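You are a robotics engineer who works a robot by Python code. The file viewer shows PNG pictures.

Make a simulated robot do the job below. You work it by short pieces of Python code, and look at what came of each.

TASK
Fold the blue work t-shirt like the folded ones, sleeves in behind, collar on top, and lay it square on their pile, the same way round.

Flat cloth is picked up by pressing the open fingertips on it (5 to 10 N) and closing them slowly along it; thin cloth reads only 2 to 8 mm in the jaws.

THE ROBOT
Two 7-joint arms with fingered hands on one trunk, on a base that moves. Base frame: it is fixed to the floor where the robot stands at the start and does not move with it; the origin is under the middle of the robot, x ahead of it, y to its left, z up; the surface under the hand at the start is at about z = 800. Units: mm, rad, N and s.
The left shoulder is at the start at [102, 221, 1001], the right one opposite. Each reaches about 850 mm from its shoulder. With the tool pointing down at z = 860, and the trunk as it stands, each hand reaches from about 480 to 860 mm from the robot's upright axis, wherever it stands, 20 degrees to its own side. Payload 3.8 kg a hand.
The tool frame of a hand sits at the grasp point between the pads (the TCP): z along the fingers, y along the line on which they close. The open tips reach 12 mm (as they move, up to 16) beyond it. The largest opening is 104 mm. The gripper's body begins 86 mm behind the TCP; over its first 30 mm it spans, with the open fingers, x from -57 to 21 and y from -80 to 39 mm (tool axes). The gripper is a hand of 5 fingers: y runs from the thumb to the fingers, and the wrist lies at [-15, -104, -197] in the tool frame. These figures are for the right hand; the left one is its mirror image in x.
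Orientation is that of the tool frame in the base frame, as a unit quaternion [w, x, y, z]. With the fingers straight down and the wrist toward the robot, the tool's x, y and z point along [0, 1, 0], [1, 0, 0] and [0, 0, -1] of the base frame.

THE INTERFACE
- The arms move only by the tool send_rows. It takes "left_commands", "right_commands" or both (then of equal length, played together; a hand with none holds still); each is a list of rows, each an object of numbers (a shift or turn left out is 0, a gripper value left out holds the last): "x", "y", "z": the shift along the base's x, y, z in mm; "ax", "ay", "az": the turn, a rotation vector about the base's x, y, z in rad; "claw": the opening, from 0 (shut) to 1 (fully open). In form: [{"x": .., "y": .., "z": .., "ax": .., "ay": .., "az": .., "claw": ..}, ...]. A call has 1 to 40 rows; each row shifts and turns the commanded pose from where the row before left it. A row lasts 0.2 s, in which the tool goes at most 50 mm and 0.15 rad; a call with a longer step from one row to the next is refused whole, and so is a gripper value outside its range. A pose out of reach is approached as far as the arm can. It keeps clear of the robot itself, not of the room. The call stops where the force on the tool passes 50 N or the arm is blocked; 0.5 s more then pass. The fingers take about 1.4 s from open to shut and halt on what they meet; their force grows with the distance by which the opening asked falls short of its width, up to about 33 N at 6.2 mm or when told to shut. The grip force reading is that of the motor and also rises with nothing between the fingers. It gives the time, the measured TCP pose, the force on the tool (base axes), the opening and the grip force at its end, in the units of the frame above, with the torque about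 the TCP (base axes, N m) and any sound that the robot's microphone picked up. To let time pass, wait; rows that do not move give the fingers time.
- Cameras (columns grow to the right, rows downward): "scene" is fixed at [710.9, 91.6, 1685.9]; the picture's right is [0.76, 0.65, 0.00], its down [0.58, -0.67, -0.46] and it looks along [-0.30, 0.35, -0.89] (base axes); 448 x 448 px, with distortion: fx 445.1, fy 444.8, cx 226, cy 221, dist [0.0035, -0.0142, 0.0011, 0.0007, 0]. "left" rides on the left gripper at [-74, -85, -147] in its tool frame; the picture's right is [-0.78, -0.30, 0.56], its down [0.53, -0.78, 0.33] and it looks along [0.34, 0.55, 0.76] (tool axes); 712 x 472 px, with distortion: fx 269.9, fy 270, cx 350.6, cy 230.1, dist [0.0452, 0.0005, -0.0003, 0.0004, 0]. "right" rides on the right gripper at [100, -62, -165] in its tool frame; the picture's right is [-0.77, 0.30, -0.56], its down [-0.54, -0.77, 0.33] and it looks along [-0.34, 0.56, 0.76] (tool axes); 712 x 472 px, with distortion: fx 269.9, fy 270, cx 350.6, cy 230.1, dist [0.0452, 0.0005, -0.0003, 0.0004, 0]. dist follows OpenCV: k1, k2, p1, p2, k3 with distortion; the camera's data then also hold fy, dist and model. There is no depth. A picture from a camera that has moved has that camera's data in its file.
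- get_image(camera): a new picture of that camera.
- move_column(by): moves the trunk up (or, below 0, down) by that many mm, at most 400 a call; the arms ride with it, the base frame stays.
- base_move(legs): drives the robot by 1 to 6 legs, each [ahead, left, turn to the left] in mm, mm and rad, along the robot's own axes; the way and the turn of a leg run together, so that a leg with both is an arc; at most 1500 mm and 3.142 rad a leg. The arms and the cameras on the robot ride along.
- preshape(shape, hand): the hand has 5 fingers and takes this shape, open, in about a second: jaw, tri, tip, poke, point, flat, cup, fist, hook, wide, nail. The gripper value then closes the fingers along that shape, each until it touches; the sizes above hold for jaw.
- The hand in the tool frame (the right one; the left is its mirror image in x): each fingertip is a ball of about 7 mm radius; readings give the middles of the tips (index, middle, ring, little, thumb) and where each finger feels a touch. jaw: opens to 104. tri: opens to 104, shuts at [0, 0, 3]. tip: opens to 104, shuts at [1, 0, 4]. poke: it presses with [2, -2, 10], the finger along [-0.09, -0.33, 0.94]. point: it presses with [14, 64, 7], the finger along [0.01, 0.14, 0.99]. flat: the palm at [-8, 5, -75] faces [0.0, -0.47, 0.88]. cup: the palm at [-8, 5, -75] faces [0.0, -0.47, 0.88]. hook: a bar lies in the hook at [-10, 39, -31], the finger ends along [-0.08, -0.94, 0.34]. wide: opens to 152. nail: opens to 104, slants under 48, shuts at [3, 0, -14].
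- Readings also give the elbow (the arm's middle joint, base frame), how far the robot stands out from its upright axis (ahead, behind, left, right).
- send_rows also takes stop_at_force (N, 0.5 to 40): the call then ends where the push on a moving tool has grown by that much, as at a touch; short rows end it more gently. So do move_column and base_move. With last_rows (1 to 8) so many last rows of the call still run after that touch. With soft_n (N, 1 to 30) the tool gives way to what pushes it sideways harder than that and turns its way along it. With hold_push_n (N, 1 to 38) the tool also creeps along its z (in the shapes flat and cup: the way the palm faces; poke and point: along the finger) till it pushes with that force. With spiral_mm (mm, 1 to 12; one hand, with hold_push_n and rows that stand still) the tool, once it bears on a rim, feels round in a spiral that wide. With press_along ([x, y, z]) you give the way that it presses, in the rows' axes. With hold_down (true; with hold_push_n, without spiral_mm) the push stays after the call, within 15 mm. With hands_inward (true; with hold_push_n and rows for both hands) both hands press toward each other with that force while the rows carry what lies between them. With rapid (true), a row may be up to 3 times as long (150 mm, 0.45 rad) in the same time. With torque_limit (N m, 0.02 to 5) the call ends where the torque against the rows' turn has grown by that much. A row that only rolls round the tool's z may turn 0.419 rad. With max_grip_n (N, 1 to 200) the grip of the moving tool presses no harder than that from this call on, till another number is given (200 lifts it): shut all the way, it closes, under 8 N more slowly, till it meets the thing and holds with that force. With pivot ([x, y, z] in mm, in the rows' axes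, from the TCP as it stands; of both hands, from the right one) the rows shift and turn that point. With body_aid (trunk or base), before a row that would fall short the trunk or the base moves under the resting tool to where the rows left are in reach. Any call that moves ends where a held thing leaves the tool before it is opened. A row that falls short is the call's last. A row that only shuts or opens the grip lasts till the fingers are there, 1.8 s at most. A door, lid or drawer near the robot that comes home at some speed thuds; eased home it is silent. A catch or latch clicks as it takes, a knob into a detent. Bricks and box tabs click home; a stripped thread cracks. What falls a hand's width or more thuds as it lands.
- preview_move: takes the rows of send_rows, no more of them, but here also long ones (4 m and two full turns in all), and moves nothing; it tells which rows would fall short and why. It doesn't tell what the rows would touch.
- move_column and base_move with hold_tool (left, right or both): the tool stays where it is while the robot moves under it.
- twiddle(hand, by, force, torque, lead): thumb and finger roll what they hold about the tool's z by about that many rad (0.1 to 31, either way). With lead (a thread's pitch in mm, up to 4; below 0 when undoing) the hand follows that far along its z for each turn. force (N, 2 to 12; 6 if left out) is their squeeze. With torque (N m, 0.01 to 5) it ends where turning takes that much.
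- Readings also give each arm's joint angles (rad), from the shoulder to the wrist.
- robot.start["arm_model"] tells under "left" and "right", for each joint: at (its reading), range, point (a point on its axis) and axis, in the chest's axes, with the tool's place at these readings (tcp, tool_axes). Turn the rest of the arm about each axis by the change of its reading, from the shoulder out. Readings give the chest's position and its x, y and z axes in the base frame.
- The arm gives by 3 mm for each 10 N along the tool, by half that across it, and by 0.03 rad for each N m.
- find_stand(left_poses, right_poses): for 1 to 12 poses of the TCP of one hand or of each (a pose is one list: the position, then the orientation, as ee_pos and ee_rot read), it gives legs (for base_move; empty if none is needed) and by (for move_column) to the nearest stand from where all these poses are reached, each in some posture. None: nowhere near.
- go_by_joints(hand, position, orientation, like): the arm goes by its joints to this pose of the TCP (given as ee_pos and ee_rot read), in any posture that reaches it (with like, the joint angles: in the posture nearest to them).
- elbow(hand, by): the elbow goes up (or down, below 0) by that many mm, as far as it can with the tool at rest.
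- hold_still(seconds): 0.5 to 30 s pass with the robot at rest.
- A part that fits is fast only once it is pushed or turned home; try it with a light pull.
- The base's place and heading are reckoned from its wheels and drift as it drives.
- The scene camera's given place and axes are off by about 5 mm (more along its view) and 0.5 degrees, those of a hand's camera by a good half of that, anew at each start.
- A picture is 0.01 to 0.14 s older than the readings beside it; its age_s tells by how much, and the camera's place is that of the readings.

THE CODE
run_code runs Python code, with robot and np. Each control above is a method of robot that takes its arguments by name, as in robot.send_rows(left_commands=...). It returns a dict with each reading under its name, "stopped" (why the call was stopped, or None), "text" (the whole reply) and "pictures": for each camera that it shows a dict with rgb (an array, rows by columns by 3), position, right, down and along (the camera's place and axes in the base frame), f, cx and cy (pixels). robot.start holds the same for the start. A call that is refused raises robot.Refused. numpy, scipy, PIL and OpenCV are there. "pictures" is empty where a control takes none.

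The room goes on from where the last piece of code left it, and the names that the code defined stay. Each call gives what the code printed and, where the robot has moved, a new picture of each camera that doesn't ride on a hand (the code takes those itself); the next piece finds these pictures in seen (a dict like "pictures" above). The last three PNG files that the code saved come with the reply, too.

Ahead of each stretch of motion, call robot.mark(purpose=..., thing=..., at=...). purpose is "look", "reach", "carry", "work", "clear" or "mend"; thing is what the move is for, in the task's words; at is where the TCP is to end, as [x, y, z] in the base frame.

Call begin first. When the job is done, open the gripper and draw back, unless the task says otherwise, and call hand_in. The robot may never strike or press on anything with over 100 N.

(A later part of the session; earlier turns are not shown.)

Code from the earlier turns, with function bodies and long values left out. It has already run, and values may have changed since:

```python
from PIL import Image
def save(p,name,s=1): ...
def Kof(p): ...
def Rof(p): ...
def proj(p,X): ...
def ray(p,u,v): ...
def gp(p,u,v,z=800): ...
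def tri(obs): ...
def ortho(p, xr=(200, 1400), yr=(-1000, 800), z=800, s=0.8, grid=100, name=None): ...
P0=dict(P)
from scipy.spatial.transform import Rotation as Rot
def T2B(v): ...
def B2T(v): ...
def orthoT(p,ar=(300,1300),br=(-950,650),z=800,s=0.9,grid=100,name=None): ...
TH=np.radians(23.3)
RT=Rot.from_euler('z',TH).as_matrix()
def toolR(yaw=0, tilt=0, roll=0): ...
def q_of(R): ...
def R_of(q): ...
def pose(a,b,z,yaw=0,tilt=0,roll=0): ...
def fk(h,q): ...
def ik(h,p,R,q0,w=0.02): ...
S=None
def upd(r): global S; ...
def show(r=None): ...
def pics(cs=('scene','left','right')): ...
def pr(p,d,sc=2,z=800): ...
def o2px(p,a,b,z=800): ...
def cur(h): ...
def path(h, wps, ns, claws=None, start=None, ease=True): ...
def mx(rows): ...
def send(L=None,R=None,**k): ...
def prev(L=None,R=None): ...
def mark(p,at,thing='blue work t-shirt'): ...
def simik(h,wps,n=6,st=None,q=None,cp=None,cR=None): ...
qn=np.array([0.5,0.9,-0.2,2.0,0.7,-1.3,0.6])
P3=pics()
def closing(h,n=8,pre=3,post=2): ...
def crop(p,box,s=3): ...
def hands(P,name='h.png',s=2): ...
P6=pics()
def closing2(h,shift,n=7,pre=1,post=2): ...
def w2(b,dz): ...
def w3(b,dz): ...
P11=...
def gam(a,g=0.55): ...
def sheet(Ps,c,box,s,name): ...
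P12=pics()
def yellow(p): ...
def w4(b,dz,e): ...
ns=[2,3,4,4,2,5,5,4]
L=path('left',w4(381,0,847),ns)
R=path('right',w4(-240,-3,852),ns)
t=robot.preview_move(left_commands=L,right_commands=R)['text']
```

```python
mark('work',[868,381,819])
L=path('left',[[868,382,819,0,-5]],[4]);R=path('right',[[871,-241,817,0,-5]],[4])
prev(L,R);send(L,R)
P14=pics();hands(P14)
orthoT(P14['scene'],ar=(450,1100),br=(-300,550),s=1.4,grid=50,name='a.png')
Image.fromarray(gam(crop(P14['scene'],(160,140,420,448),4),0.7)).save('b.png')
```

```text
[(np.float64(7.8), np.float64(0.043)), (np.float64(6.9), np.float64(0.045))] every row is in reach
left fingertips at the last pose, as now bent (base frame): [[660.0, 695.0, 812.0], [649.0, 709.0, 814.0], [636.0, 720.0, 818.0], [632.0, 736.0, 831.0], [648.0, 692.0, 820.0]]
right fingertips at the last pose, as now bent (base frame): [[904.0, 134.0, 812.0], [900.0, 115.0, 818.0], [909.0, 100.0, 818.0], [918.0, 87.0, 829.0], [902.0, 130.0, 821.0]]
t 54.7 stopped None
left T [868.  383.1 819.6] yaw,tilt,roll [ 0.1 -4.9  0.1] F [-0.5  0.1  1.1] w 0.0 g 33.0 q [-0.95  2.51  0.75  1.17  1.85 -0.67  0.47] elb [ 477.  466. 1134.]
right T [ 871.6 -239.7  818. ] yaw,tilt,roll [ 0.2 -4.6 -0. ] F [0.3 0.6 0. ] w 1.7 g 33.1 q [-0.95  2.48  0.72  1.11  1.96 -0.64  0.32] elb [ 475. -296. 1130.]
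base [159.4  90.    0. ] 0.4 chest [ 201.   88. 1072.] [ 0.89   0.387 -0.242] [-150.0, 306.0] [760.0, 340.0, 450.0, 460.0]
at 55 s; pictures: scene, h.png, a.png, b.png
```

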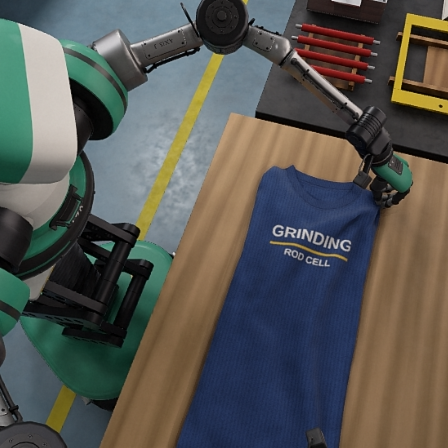

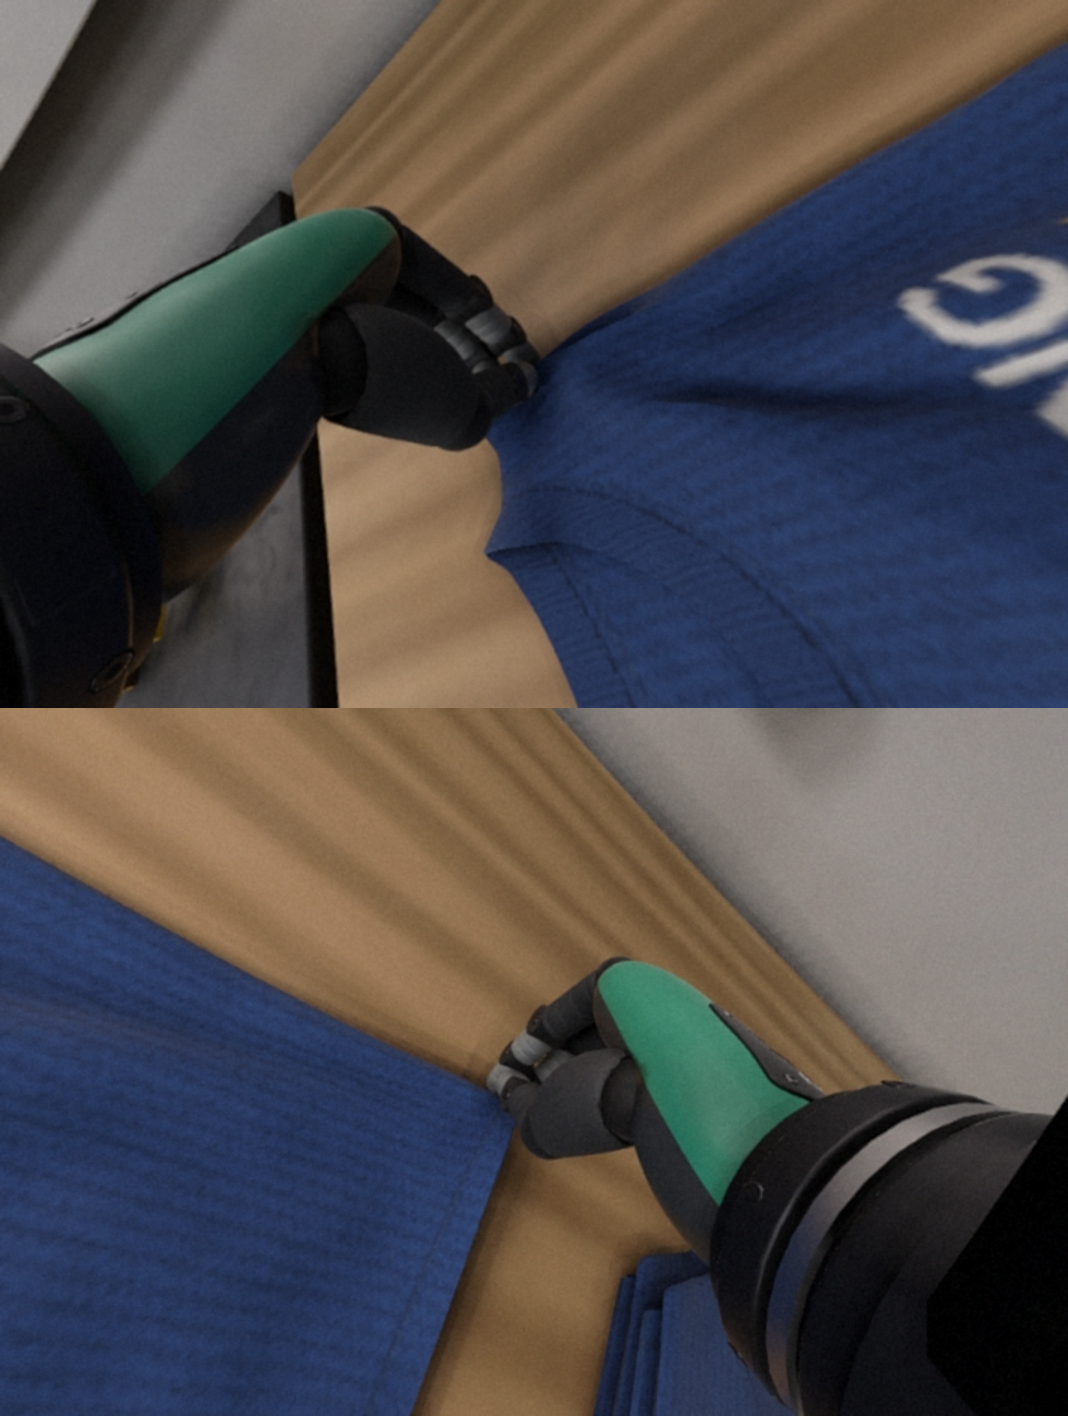

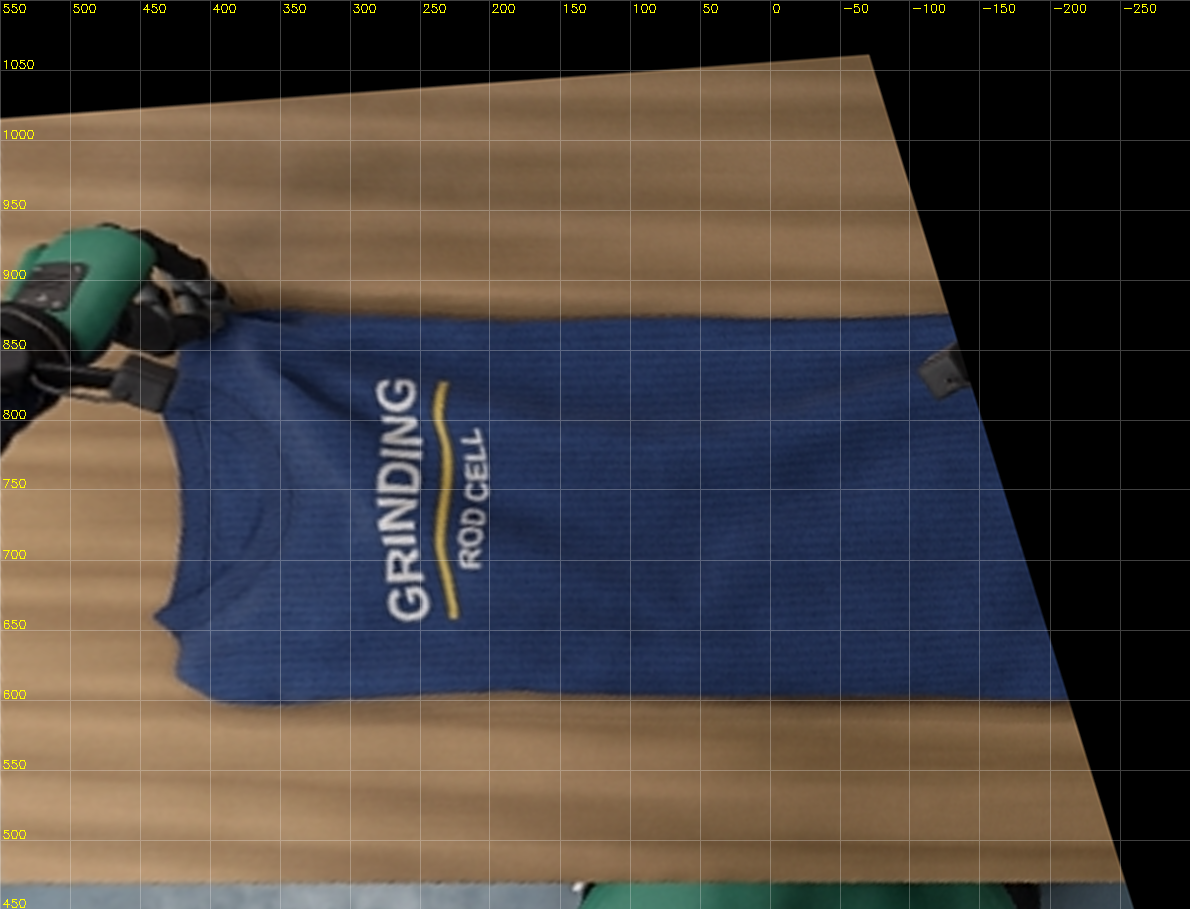

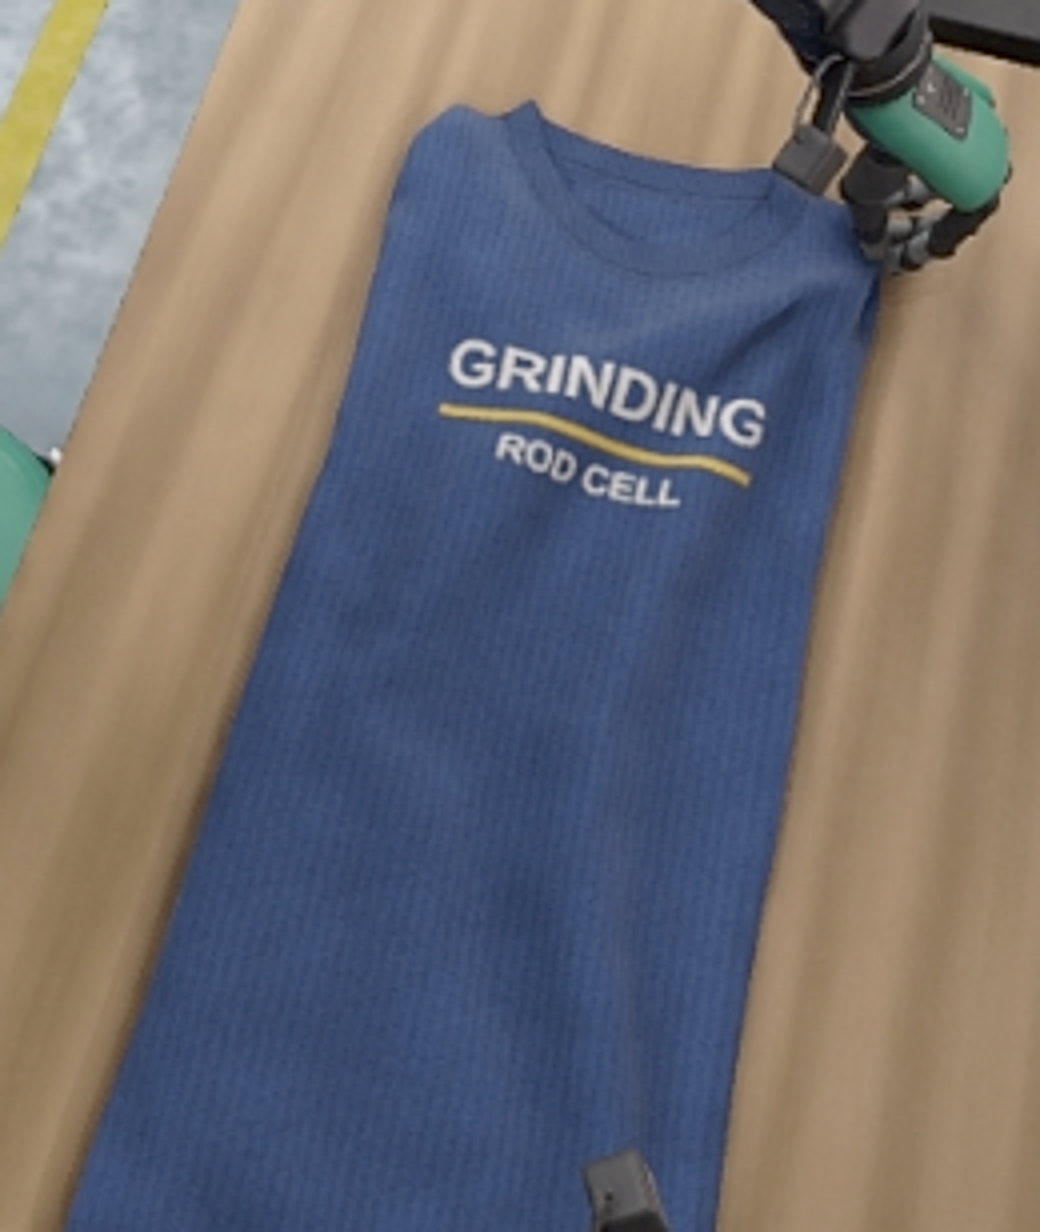

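```python
p=P0['right']
for n,(u,v) in dict(sk1=(782,660),sk2=(806,940),corner=(941,316)).items(): print(n,B2T(gp(p,u/2,v/2,0)).round())
orthoT(P0['right'],ar=(-700,900),br=(-1400,400),z=0,s=0.6,grid=200,name='a.png')
def chest(t):
    ts=[0,50,100,150,200];return np.array([np.interp(t,ts,[64,42,21.5,3,-13]),0,np.interp(t,ts,[1014,1072,1126,1180,1232])]),Rot.from_euler('y',np.interp(t,ts,[19,14,9.9,6.3,3]),degrees=True).as_matrix()
def rel(w,st):
    w=np.r_[w,np.zeros(6-len(w))].astype(float);R=Rot.from_euler('z',-st[2],degrees=True).as_matrix()
    return np.r_[R@(w[:3]-[st[0],st[1],0]),w[3]-st[2],w[4:]]
def evalp(h,w,st,t,q=None):
    x=rel(w,st);cp,cR=chest(t);q=qn if q is None else q
    q,e,er=ik(h,cR.T@(x[:3]-cp),cR.T@toolR(*x[3:]),q,w=0.01)
    el=cR@fk(h,q)[2][3]+cp
    el=Rot.from_euler('z',st[2],degrees=True).apply(el)+[st[0],st[1],0]
    return q,e+100*er,el
import time
t0=time.time()
for st in [(170,-150,20),(170,-250,20),(170,-200,35),(170,-300,35),(170,-300,50)]:
    print(st)
    for h,a,yw in (('left',635,75),('right',833,105)):
        q=None
        for w in ([a,67,812,yw,0],[a,67,1190,yw,25]):
            q,e,el=evalp(h,w,st,50,q);print('  ',h,w,q.round(2),round(e,1),el.round())
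print(time.time()-t0)
```

```text
sk1 [  449. -1138.     0.]
sk2 [ -180. -1134.     0.]
corner [ 2196. -2500.     0.]
(170, -150, 20)
   left [635, 67, 812, 75, 0] [ 2.08  0.25 -1.99  1.76  1.34 -1.67  2.44] 0.1 [ 420.  224. 1126.]
   left [635, 67, 1190, 75, 25] [ 2.88 -0.   -2.02  1.38  1.67 -1.97  1.85] 0.2 [ 323.  112. 1312.]
   right [833, 67, 812, 105, 0] [ 1.63 -0.07 -0.7   0.23  1.3  -1.37 -1.33] 6.3 [ 580. -195. 1032.]
   right [833, 67, 1190, 105, 25] [ 2.14  0.04 -0.64  0.2   1.73 -1.53 -1.08] 32.8 [ 573. -232. 1177.]
(170, -250, 20)
   left [635, 67, 812, 75, 0] [ 1.99  0.55 -1.92  1.82  1.14 -1.68  2.24] 0.1 [ 371.  196. 1099.]
   left [635, 67, 1190, 75, 25] [ 2.83  0.26 -2.03  1.53  1.49 -1.93  1.77] 0.2 [ 307.   89. 1301.]
   right [833, 67, 812, 105, 0] [ 1.66 -0.2  -0.96  0.2   1.51 -1.13 -1.24] 44.4 [ 558. -258. 1035.]
   right [833, 67, 1190, 105, 25] [ 2.12 -0.09 -0.77  0.2   1.83 -1.29 -1.05] 60.8 [ 558. -294. 1170.]
(170, -200, 35)
   left [635, 67, 812, 75, 0] [ 1.96  0.04 -1.88  1.52  1.2  -1.65  2.19] 0.1 [ 357.  181. 1097.]
   left [635, 67, 1190, 75, 25] [ 2.75 -0.15 -1.86  1.18  1.51 -1.88  1.69] 0.2 [ 294.   68. 1286.]
   right [833, 67, 812, 105, 0] [ 1.41  0.34 -0.67  0.76  1.31 -1.41 -1.05] 0.1 [ 628. -245.  974.]
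   right [833, 67, 1190, 105, 25] [ 2.16  0.25 -0.69  0.22  1.7  -1.6  -1.03] 9.6 [ 610. -229. 1181.]
(170, -300, 35)
   left [635, 67, 812, 75, 0] [ 1.87  0.28 -1.79  1.53  1.04 -1.62  1.98] 0.0 [ 316.  135. 1073.]
   left [635, 67, 1190, 75, 25] [ 2.67  0.06 -1.89  1.27  1.36 -1.8   1.61] 0.1 [ 277.   34. 1278.]
   right [833, 67, 812, 105, 0] [ 1.63 -0.01 -0.54  0.2   1.12 -1.22 -1.21] 22.7 [ 592. -254. 1035.]
   right [833, 67, 1190, 105, 25] [ 2.12  0.09 -0.49  0.2   1.46 -1.38 -1.  ] 39.4 [ 593. -291. 1175.]
(170, -300, 50)
   left [635, 67, 812, 75, 0] [ 1.73 -0.12 -1.64  1.19  0.88 -1.61  1.76] 0.1 [ 285.   81. 1037.]
   left [635, 67, 1190, 75, 25] [ 2.54 -0.28 -1.66  0.9   1.21 -1.74  1.44] 0.3 [ 268.  -10. 1242.]
   right [833, 67, 812, 105, 0] [ 1.38  0.47 -0.55  0.74  1.24 -1.38 -0.98] 0.1 [ 645. -263.  973.]
   right [833, 67, 1190, 105, 25] [ 2.17  0.41 -0.65  0.23  1.55 -1.55 -0.98] 6.3 [ 628. -252. 1180.]
3.368213176727295
at 55 s; pictures: a.png
```

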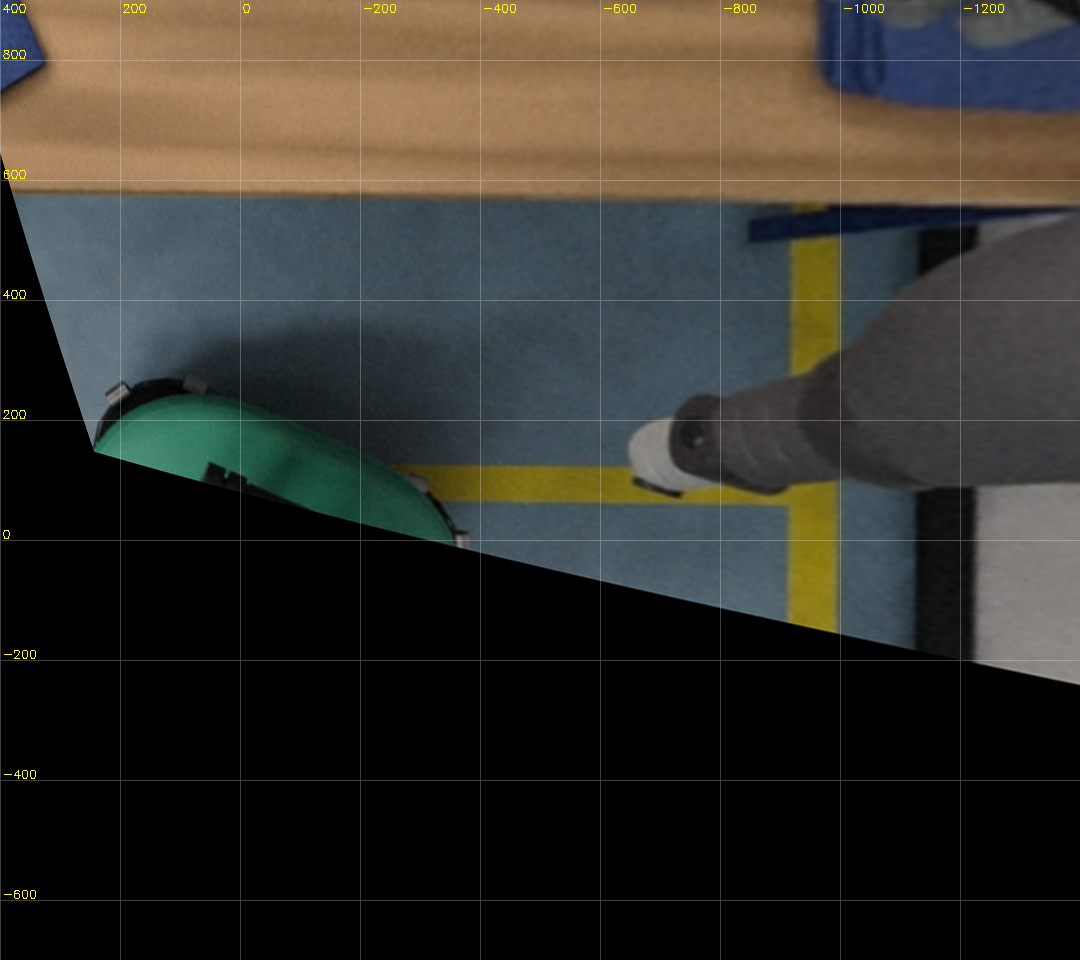

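```python
p=P11['scene']
for (u,v) in [(257,607),(224,550)]:
    d=B2T(ray(p,u/2,v/2));o=B2T(p['position']);print('knee',(o+d*(90-o[1])/d[1]).round())
for st in [(200,-150,45),(200,-220,45),(200,-200,60),(220,-280,55)]:
  for t in [50,120]:
    print(st,t)
    for h,a,yw in (('left',635,70),('right',833,100)):
        q=None
        for w in ([a,67,812,yw,0],[a,40,1170,yw,30]):
            q,e,el=evalp(h,w,st,t,q);print('  ',h,w,q.round(2),round(e,1),el.round())
for st in [(40,-430,0),(80,-400,-5)]:
  for t in [50,120]:
    print(st,t)
    for h,b,yw in (('left',-390,-20),('right',-590,10)):
        q=None
        for w in ([870,b,1175,yw,35],[700,b,1000,yw,28],[540,b,860,yw,22]):
            q,e,el=evalp(h,w,st,t,q);print('  ',h,w,q.round(2),round(e,1),el.round())
```

```text
knee [303.  90. 426.]
knee [309.  90. 664.]
(200, -150, 45) 50
   left [635, 67, 812, 70, 0] [ 1.9  -0.19 -1.79  1.5   1.12 -1.69  2.13] 0.2 [ 358.  202. 1080.]
   left [635, 40, 1170, 70, 30] [ 2.78 -0.37 -1.64  1.21  1.43 -1.9   1.77] 0.5 [ 301.   76. 1277.]
   right [833, 67, 812, 100, 0] [ 1.    0.87 -0.51  1.45  1.45 -1.35 -0.72] 0.0 [ 675. -291.  936.]
   right [833, 40, 1170, 100, 30] [ 1.64  1.01 -0.53  1.3   1.95 -1.47 -0.58] 0.0 [ 703. -299. 1059.]
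(200, -150, 45) 120
   left [635, 67, 812, 70, 0] [ 1.45 -0.19 -1.71  1.33  0.75 -1.69  1.99] 0.2 [ 331.  177. 1064.]
   left [635, 40, 1170, 70, 30] [ 2.56 -0.38 -1.74  1.32  1.39 -1.84  1.92] 0.5 [ 303.   74. 1332.]
   right [833, 67, 812, 100, 0] [ 0.86  0.7  -0.46  1.21  1.32 -1.29 -0.9 ] 0.0 [ 641. -272.  983.]
   right [833, 40, 1170, 100, 30] [ 1.27  0.96 -0.37  1.34  1.88 -1.41 -0.69] 0.0 [ 680. -314. 1091.]
(200, -220, 45) 50
   left [635, 67, 812, 70, 0] [ 1.89 -0.03 -1.79  1.54  1.07 -1.63  2.03] 0.1 [ 332.  173. 1079.]
   left [635, 40, 1170, 70, 30] [ 2.72 -0.2  -1.7   1.34  1.37 -1.84  1.74] 0.2 [ 286.   56. 1281.]
   right [833, 67, 812, 100, 0] [ 1.17  0.67 -0.6   1.25  1.33 -1.35 -0.71] 0.0 [ 678. -294.  938.]
   right [833, 40, 1170, 100, 30] [ 1.72  0.83 -0.6   1.18  1.83 -1.42 -0.58] 0.0 [ 707. -315. 1068.]
(200, -220, 45) 120
   left [635, 67, 812, 70, 0] [ 1.45 -0.04 -1.67  1.35  0.71 -1.63  1.88] 0.1 [ 307.  143. 1062.]
   left [635, 40, 1170, 70, 30] [ 2.52 -0.22 -1.81  1.43  1.32 -1.76  1.9 ] 0.2 [ 287.   51. 1337.]
   right [833, 67, 812, 100, 0] [ 1.03  0.49 -0.5   0.96  1.19 -1.28 -0.93] 0.0 [ 638. -271.  994.]
   right [833, 40, 1170, 100, 30] [ 1.39  0.78 -0.45  1.21  1.74 -1.37 -0.68] 0.0 [ 684. -326. 1098.]
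(200, -200, 60) 50
   left [635, 67, 812, 70, 0] [ 1.68 -0.39 -1.62  1.25  0.82 -1.68  1.79] 0.5 [ 297.  133. 1026.]
   left [635, 40, 1170, 70, 30] [ 2.78 -0.4  -1.56  1.21  1.37 -1.68  1.69] 17.8 [ 245.   37. 1274.]
   right [833, 67, 812, 100, 0] [ 0.6   1.1  -0.12  1.55  1.51 -1.29 -0.67] 0.0 [ 693. -306.  946.]
   right [833, 40, 1170, 100, 30] [ 1.35  1.29 -0.22  1.41  1.95 -1.46 -0.52] 0.0 [ 719. -303. 1050.]
(200, -200, 60) 120
   left [635, 67, 812, 70, 0] [ 1.29 -0.4  -1.57  1.07  0.5  -1.58  1.66] 2.0 [ 274.   88. 1035.]
   left [635, 40, 1170, 70, 30] [ 2.4  -0.4  -1.57  1.32  1.11 -1.74  1.79] 18.0 [ 257.   59. 1304.]
   right [833, 67, 812, 100, 0] [ 0.55  0.92 -0.19  1.35  1.38 -1.23 -0.81] 0.0 [ 665. -293.  986.]
   right [833, 40, 1170, 100, 30] [ 0.84  1.21  0.07  1.47  1.9  -1.37 -0.62] 0.0 [ 699. -326. 1083.]
(220, -280, 55) 50
   left [635, 67, 812, 70, 0] [ 1.77 -0.07 -1.68  1.43  0.91 -1.6   1.8 ] 0.1 [ 292.  120. 1047.]
   left [635, 40, 1170, 70, 30] [ 2.63 -0.2  -1.62  1.33  1.24 -1.75  1.65] 0.2 [ 266.   21. 1267.]
   right [833, 67, 812, 100, 0] [ 1.05  0.8  -0.5   1.35  1.31 -1.32 -0.6 ] 0.0 [ 709. -313.  933.]
   right [833, 40, 1170, 100, 30] [ 1.63  0.98 -0.5   1.32  1.77 -1.38 -0.46] 0.0 [ 741. -330. 1056.]
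(220, -280, 55) 120
   left [635, 67, 812, 70, 0] [ 1.33 -0.11 -1.53  1.24  0.53 -1.56  1.63] 0.1 [ 272.   74. 1035.]
   left [635, 40, 1170, 70, 30] [ 2.42 -0.2  -1.73  1.42  1.16 -1.69  1.79] 0.2 [ 265.   19. 1319.]
   right [833, 67, 812, 100, 0] [ 0.92  0.61 -0.43  1.09  1.19 -1.24 -0.79] 0.0 [ 671. -298.  985.]
   right [833, 40, 1170, 100, 30] [ 1.26  0.91 -0.33  1.35  1.68 -1.32 -0.56] 0.0 [ 719. -346. 1085.]
(40, -430, 0) 50
   left [870, -390, 1175, -20, 35] [ 1.98  0.02 -0.76  0.51  0.86 -0.83  0.03] 0.2 [ 405. -222. 1131.]
   left [700, -390, 1000, -20, 28] [ 1.41  0.57 -0.9   1.82  0.61 -1.15  0.69] 0.0 [365. -70. 978.]
   left [540, -390, 860, -20, 22] [ 1.11  0.84 -1.1   2.36  0.31 -1.25  1.05] 0.2 [293.  -9. 934.]
   right [870, -590, 1175, 10, 35] [ 1.84  0.21 -0.57  0.78  0.62 -0.97  0.1 ] 0.0 [ 409. -696. 1094.]
   right [700, -590, 1000, 10, 28] [ 1.23  0.76 -0.67  1.92  0.6  -1.21  0.64] 0.0 [ 321. -838.  958.]
   right [540, -590, 860, 10, 22] [ 0.8   1.19 -0.76  2.47  0.37 -1.13  1.08] 0.3 [ 206. -914.  965.]
(40, -430, 0) 120
   left [870, -390, 1175, -20, 35] [ 1.77  0.   -0.79  0.44  0.89 -0.67 -0.03] 0.3 [ 384. -229. 1179.]
   left [700, -390, 1000, -20, 28] [ 1.08  0.48 -0.81  1.72  0.45 -1.02  0.58] 0.0 [322. -92. 999.]
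   left [540, -390, 860, -20, 22] [ 0.64  0.7  -0.92  2.18  0.11 -1.08  0.86] 0.0 [221. -39. 940.]
   right [870, -590, 1175, 10, 35] [ 1.62  0.21 -0.59  0.75  0.61 -0.82  0.09] 0.0 [ 383. -695. 1138.]
   right [700, -590, 1000, 10, 28] [ 0.9   0.62 -0.56  1.82  0.43 -1.08  0.52] 0.0 [ 280. -808.  979.]
   right [540, -590, 860, 10, 22] [ 0.28  0.86 -0.5   2.28  0.15 -1.01  0.8 ] 0.1 [ 146. -864.  947.]
(80, -400, -5) 50
   left [870, -390, 1175, -20, 35] [ 1.76  0.21 -0.64  1.06  0.61 -1.08  0.27] 0.0 [ 472. -169. 1071.]
   left [700, -390, 1000, -20, 28] [ 1.37  0.68 -0.89  2.03  0.55 -1.28  0.83] 0.0 [419. -41. 976.]
   left [540, -390, 860, -20, 22] [ 1.17  0.89 -1.23  2.51  0.22 -1.41  1.23] 0.4 [368.   6. 947.]
   right [870, -590, 1175, 10, 35] [ 1.77  0.23 -0.58  0.96  0.65 -1.04  0.14] 0.0 [ 424. -703. 1075.]
   right [700, -590, 1000, 10, 28] [ 1.21  0.78 -0.67  2.    0.65 -1.2   0.63] 0.0 [ 319. -835.  956.]
   right [540, -590, 860, 10, 22] [ 0.76  1.24 -0.73  2.51  0.43 -1.05  1.03] 8.8 [ 192. -903.  974.]
(80, -400, -5) 120
   left [870, -390, 1175, -20, 35] [ 1.52  0.21 -0.65  1.05  0.56 -0.94  0.26] 0.0 [ 443. -166. 1109.]
   left [700, -390, 1000, -20, 28] [ 0.97  0.55 -0.75  1.94  0.34 -1.16  0.68] 0.0 [367. -66. 981.]
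   left [540, -390, 860, -20, 22] [ 0.51  0.72 -0.91  2.33 -0.05 -1.21  0.94] 0.1 [268. -19. 929.]
   right [870, -590, 1175, 10, 35] [ 1.54  0.23 -0.59  0.95  0.63 -0.9   0.12] 0.0 [ 396. -701. 1116.]
   right [700, -590, 1000, 10, 28] [ 0.87  0.64 -0.57  1.91  0.48 -1.07  0.5 ] 0.0 [ 278. -802.  976.]
   right [540, -590, 860, 10, 22] [ 0.21  0.92 -0.48  2.35  0.19 -0.96  0.77] 0.1 [ 131. -851.  956.]
at 55 s; pictures: none, as the robot has not moved
```

```python
def stand():
    x,y,hd=S['robot x, y, heading'];v=B2T([x,y,0]);return (v[0],v[1],np.degrees(hd-TH))
def asnow(w,st,now=None):
    now=now or stand();x=rel(w,st);R=Rot.from_euler('z',now[2],degrees=True).as_matrix()
    return np.r_[R@x[:3]+[now[0],now[1],0],x[3]+now[2],x[4:]]
S1=(205,-230,45)
hl=asnow([635,67,900,72,0],S1);hr=asnow([833,67,900,102,0],S1);print(hl,hr)
wl=[[878,383,823,0,-3],[872,380,870,0,0],[790,200,920,12,0],hl];wr=[[881,-240,821,0,-3],[878,-238,870,0,0],[850,-200,910,28,0],hr]
ns=[4,2,6,7]
L=path('left',wl,ns,[.3,.45,.7,.78],ease=False);R=path('right',wr,ns,[.3,.45,.7,.78],ease=False)
prev(L,R)
def ext(h,ws,w0): return path(h,ws,[2]*len(ws),start=w0,ease=False)
L2=ext('left',[asnow(w,S1) for w in ([635,67,808,72,0],[635,55,1000,72,15],[635,40,1170,72,30])],hl)
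R2=ext('right',[asnow(w,S1) for w in ([833,67,808,102,0],[833,55,1000,102,15],[833,40,1170,102,30])],hr)
prev(L+L2,R+R2)
```

```text
[ 6.74137752e+02 -2.79140430e-01  9.00000000e+02  2.74204527e+01
  0.00000000e+00  0.00000000e+00] [ 815.16852761 -139.25511041  900.           57.42045272    0.
    0.        ]
[(np.float64(42.6), np.float64(0.046)), (np.float64(27.1), np.float64(0.107))] left hand would fall short: row 13, 14, 15, 16, 17, 18, 19 (row 13: joint 1, 2 at its end (1 is at the shoulder); short by 10.0 mm and 0.017 rad; another posture of the arm reaches the last pose; with body_aid the robot looks for a place from which the rows are in reach)
left fingertips at the last pose, as now bent (base frame): [[632.0, 273.0, 894.0], [617.0, 280.0, 896.0], [599.0, 284.0, 899.0], [588.0, 296.0, 912.0], [624.0, 265.0, 901.0]]
right fingertips at the last pose, as now bent (base frame): [[800.0, 208.0, 895.0], [814.0, 193.0, 900.0], [831.0, 192.0, 900.0], [847.0, 192.0, 912.0], [802.0, 203.0, 904.0]]
[(np.float64(118.8), np.float64(0.164)), (np.float64(118.8), np.float64(0.164))] left hand would fall short: row 13, 14, 15, 16, 17, 18, 19, 20, 21, 22, 23, 24, 25 (row 13: joint 1, 2 at its end (1 is at the shoulder); short by 10.0 mm and 0.017 rad; another posture of the arm reaches the last pose; with body_aid the robot looks for a place from which the rows are in reach)
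left fingertips at the last pose, as now bent (base frame): [[623.0, 249.0, 1171.0], [607.0, 256.0, 1171.0], [589.0, 260.0, 1169.0], [574.0, 266.0, 1182.0], [613.0, 240.0, 1172.0]]
right fingertips at the last pose, as now bent (base frame): [[790.0, 183.0, 1172.0], [804.0, 168.0, 1170.0], [821.0, 167.0, 1171.0], [836.0, 160.0, 1183.0], [792.0, 175.0, 1178.0]]
at 55 s; pictures: scene
```

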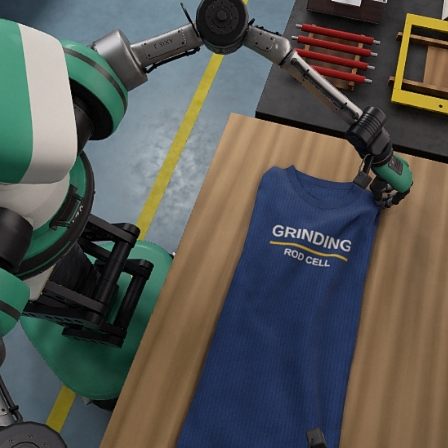

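```python
mark('clear',[850,380,925])
wl=[[878,383,823,0,-3],[874,382,865,0,0],[845,378,925,0,0]];wr=[[881,-240,821,0,-3],[878,-240,865,0,0],[850,-238,925,0,0]]
ns=[4,2,3]
L=path('left',wl,ns,[.3,.5,.78],ease=False);R=path('right',wr,ns,[.3,.5,.78],ease=False)
prev(L,R);send(L,R)
P15=pics();hands(P15)
orthoT(P15['scene'],ar=(450,1100),br=(-300,550),z=810,s=1.4,grid=50,name='a.png')
Image.fromarray(gam(crop(P15['scene'],(160,140,420,448),4),0.7)).save('b.png')
```

```text
[(np.float64(25.8), np.float64(0.029)), (np.float64(26.9), np.float64(0.029))] every row is in reach
left fingertips at the last pose, as now bent (base frame): [[641.0, 681.0, 919.0], [631.0, 695.0, 921.0], [617.0, 707.0, 924.0], [612.0, 722.0, 937.0], [630.0, 678.0, 926.0]]
right fingertips at the last pose, as now bent (base frame): [[884.0, 127.0, 920.0], [879.0, 108.0, 925.0], [888.0, 93.0, 925.0], [896.0, 79.0, 937.0], [882.0, 123.0, 929.0]]
t 57.8 stopped None
left T [844.8 377.9 925. ] yaw,tilt,roll [ 0.1 -0.1 -0.1] F [-0.2  0.2 -0.2] w 81.8 g 0.1 q [-0.67  2.39  0.75  1.41  1.75 -0.77  0.58] elb [ 433.  495. 1182.]
right T [ 849.1 -238.4  925.2] yaw,tilt,roll [-0.3 -0.3 -0.2] F [-0.4 -0.   0.4] w 80.2 g 0.1 q [-0.64  2.37  0.66  1.35  1.86 -0.74  0.44] elb [ 429. -322. 1184.]
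base [159.3  90.    0. ] 0.4 chest [ 202.   89. 1071.] [ 0.89   0.386 -0.244] [-150.0, 306.0] [760.0, 340.0, 480.0, 490.0]
at 58 s; pictures: scene, h.png, a.png, b.png
```

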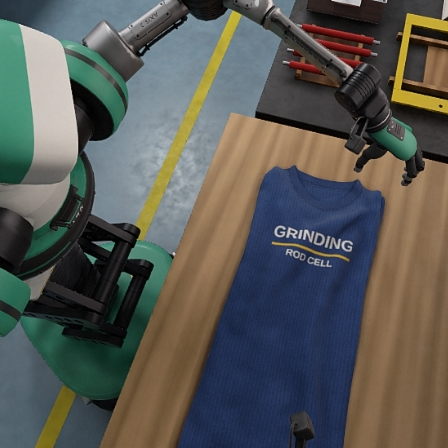

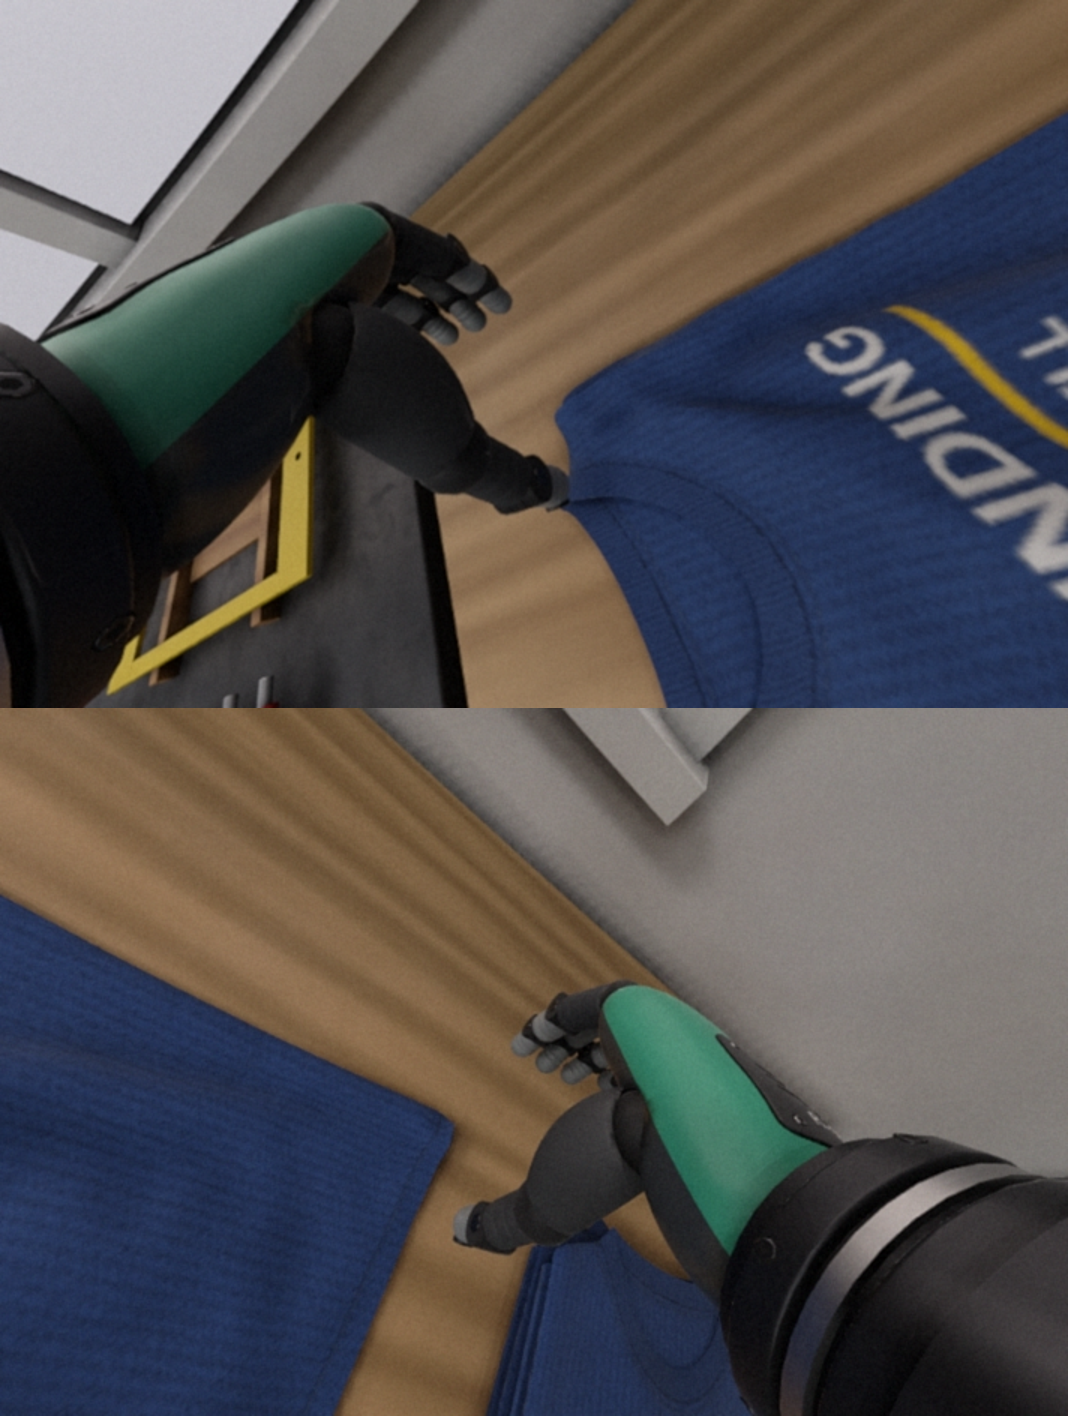

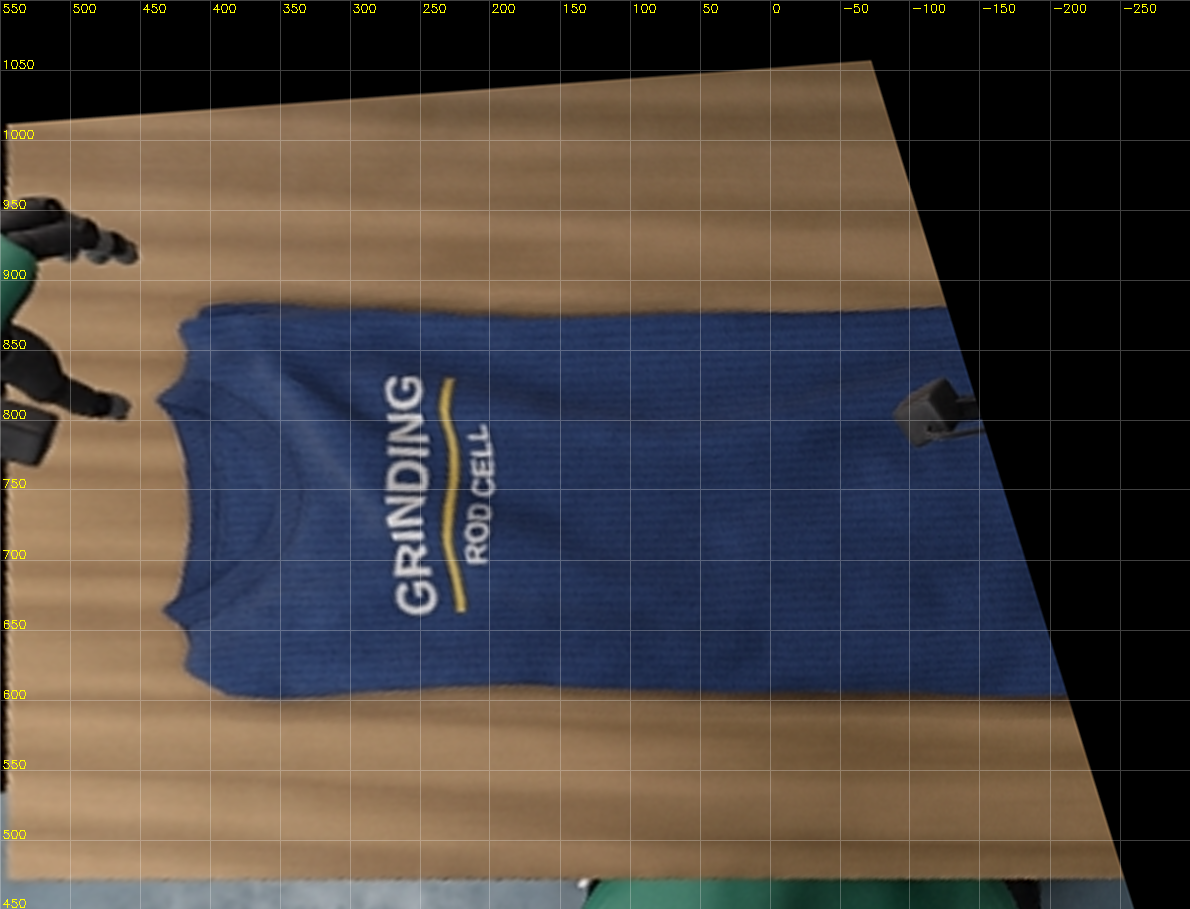

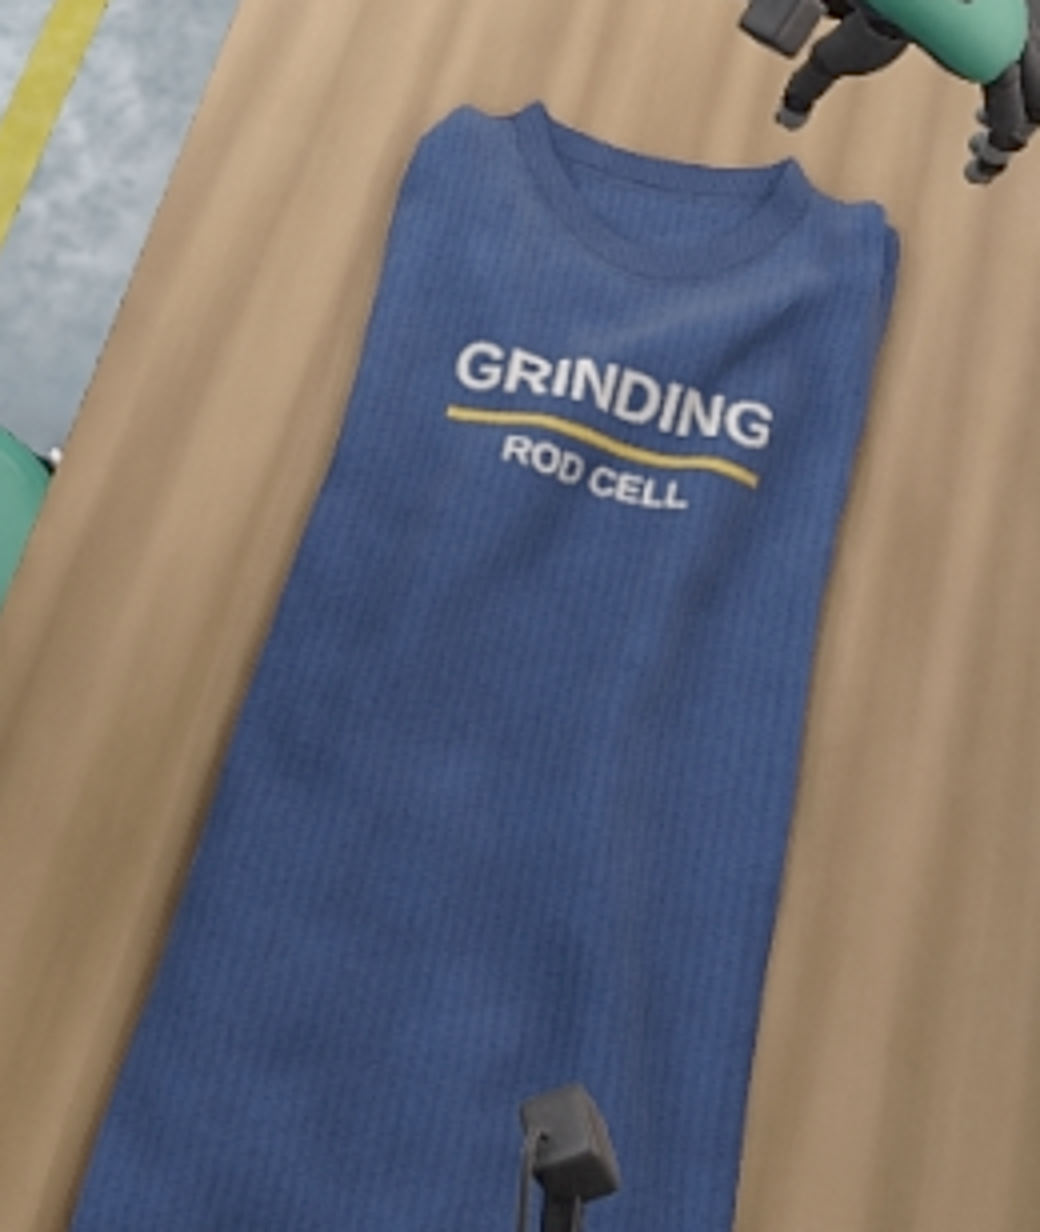

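```python
kw=dict(ar=(460,940),br=(-720,-200),z=832,s=1.4,grid=50)
Image.fromarray(np.vstack([np.hstack([gam(orthoT(P['right'],**kw),.7) for P in pair]) for pair in [(P3,P11),(P15,P6)]])).save('a.png')
Image.fromarray(np.hstack([orthoT(P15['left'],ar=(550,950),br=(100,550),z=808,s=1.4,grid=50),orthoT(P15['right'],ar=(550,950),br=(-400,50),z=808,s=1.4,grid=50)])).save('b.png')
X,e=tri([(P3['right'],802/2,804/2),(P11['right'],535/1.5,(1219-708)/1.5),(P0['right'],340+343/7-.5,140+602/7-.5)]);print('yellow end on pile',B2T(X),e)
X,e=tri([(P3['right'],802/2,804/2),(P11['right'],535/1.5,(1219-708)/1.5)]);print('yellow end on pile',B2T(X),e)
```

```text
yellow end on pile [ 651.65435544 -400.66636485  837.51819838] [np.float64(1.0887749741448476), np.float64(2.980755523371183), np.float64(2.8219799865015065)]
yellow end on pile [ 652.91781625 -409.04934219  827.93907894] [np.float64(0.5837997755527333), np.float64(0.5837997755528681)]
at 58 s; pictures: a.png, b.png
```

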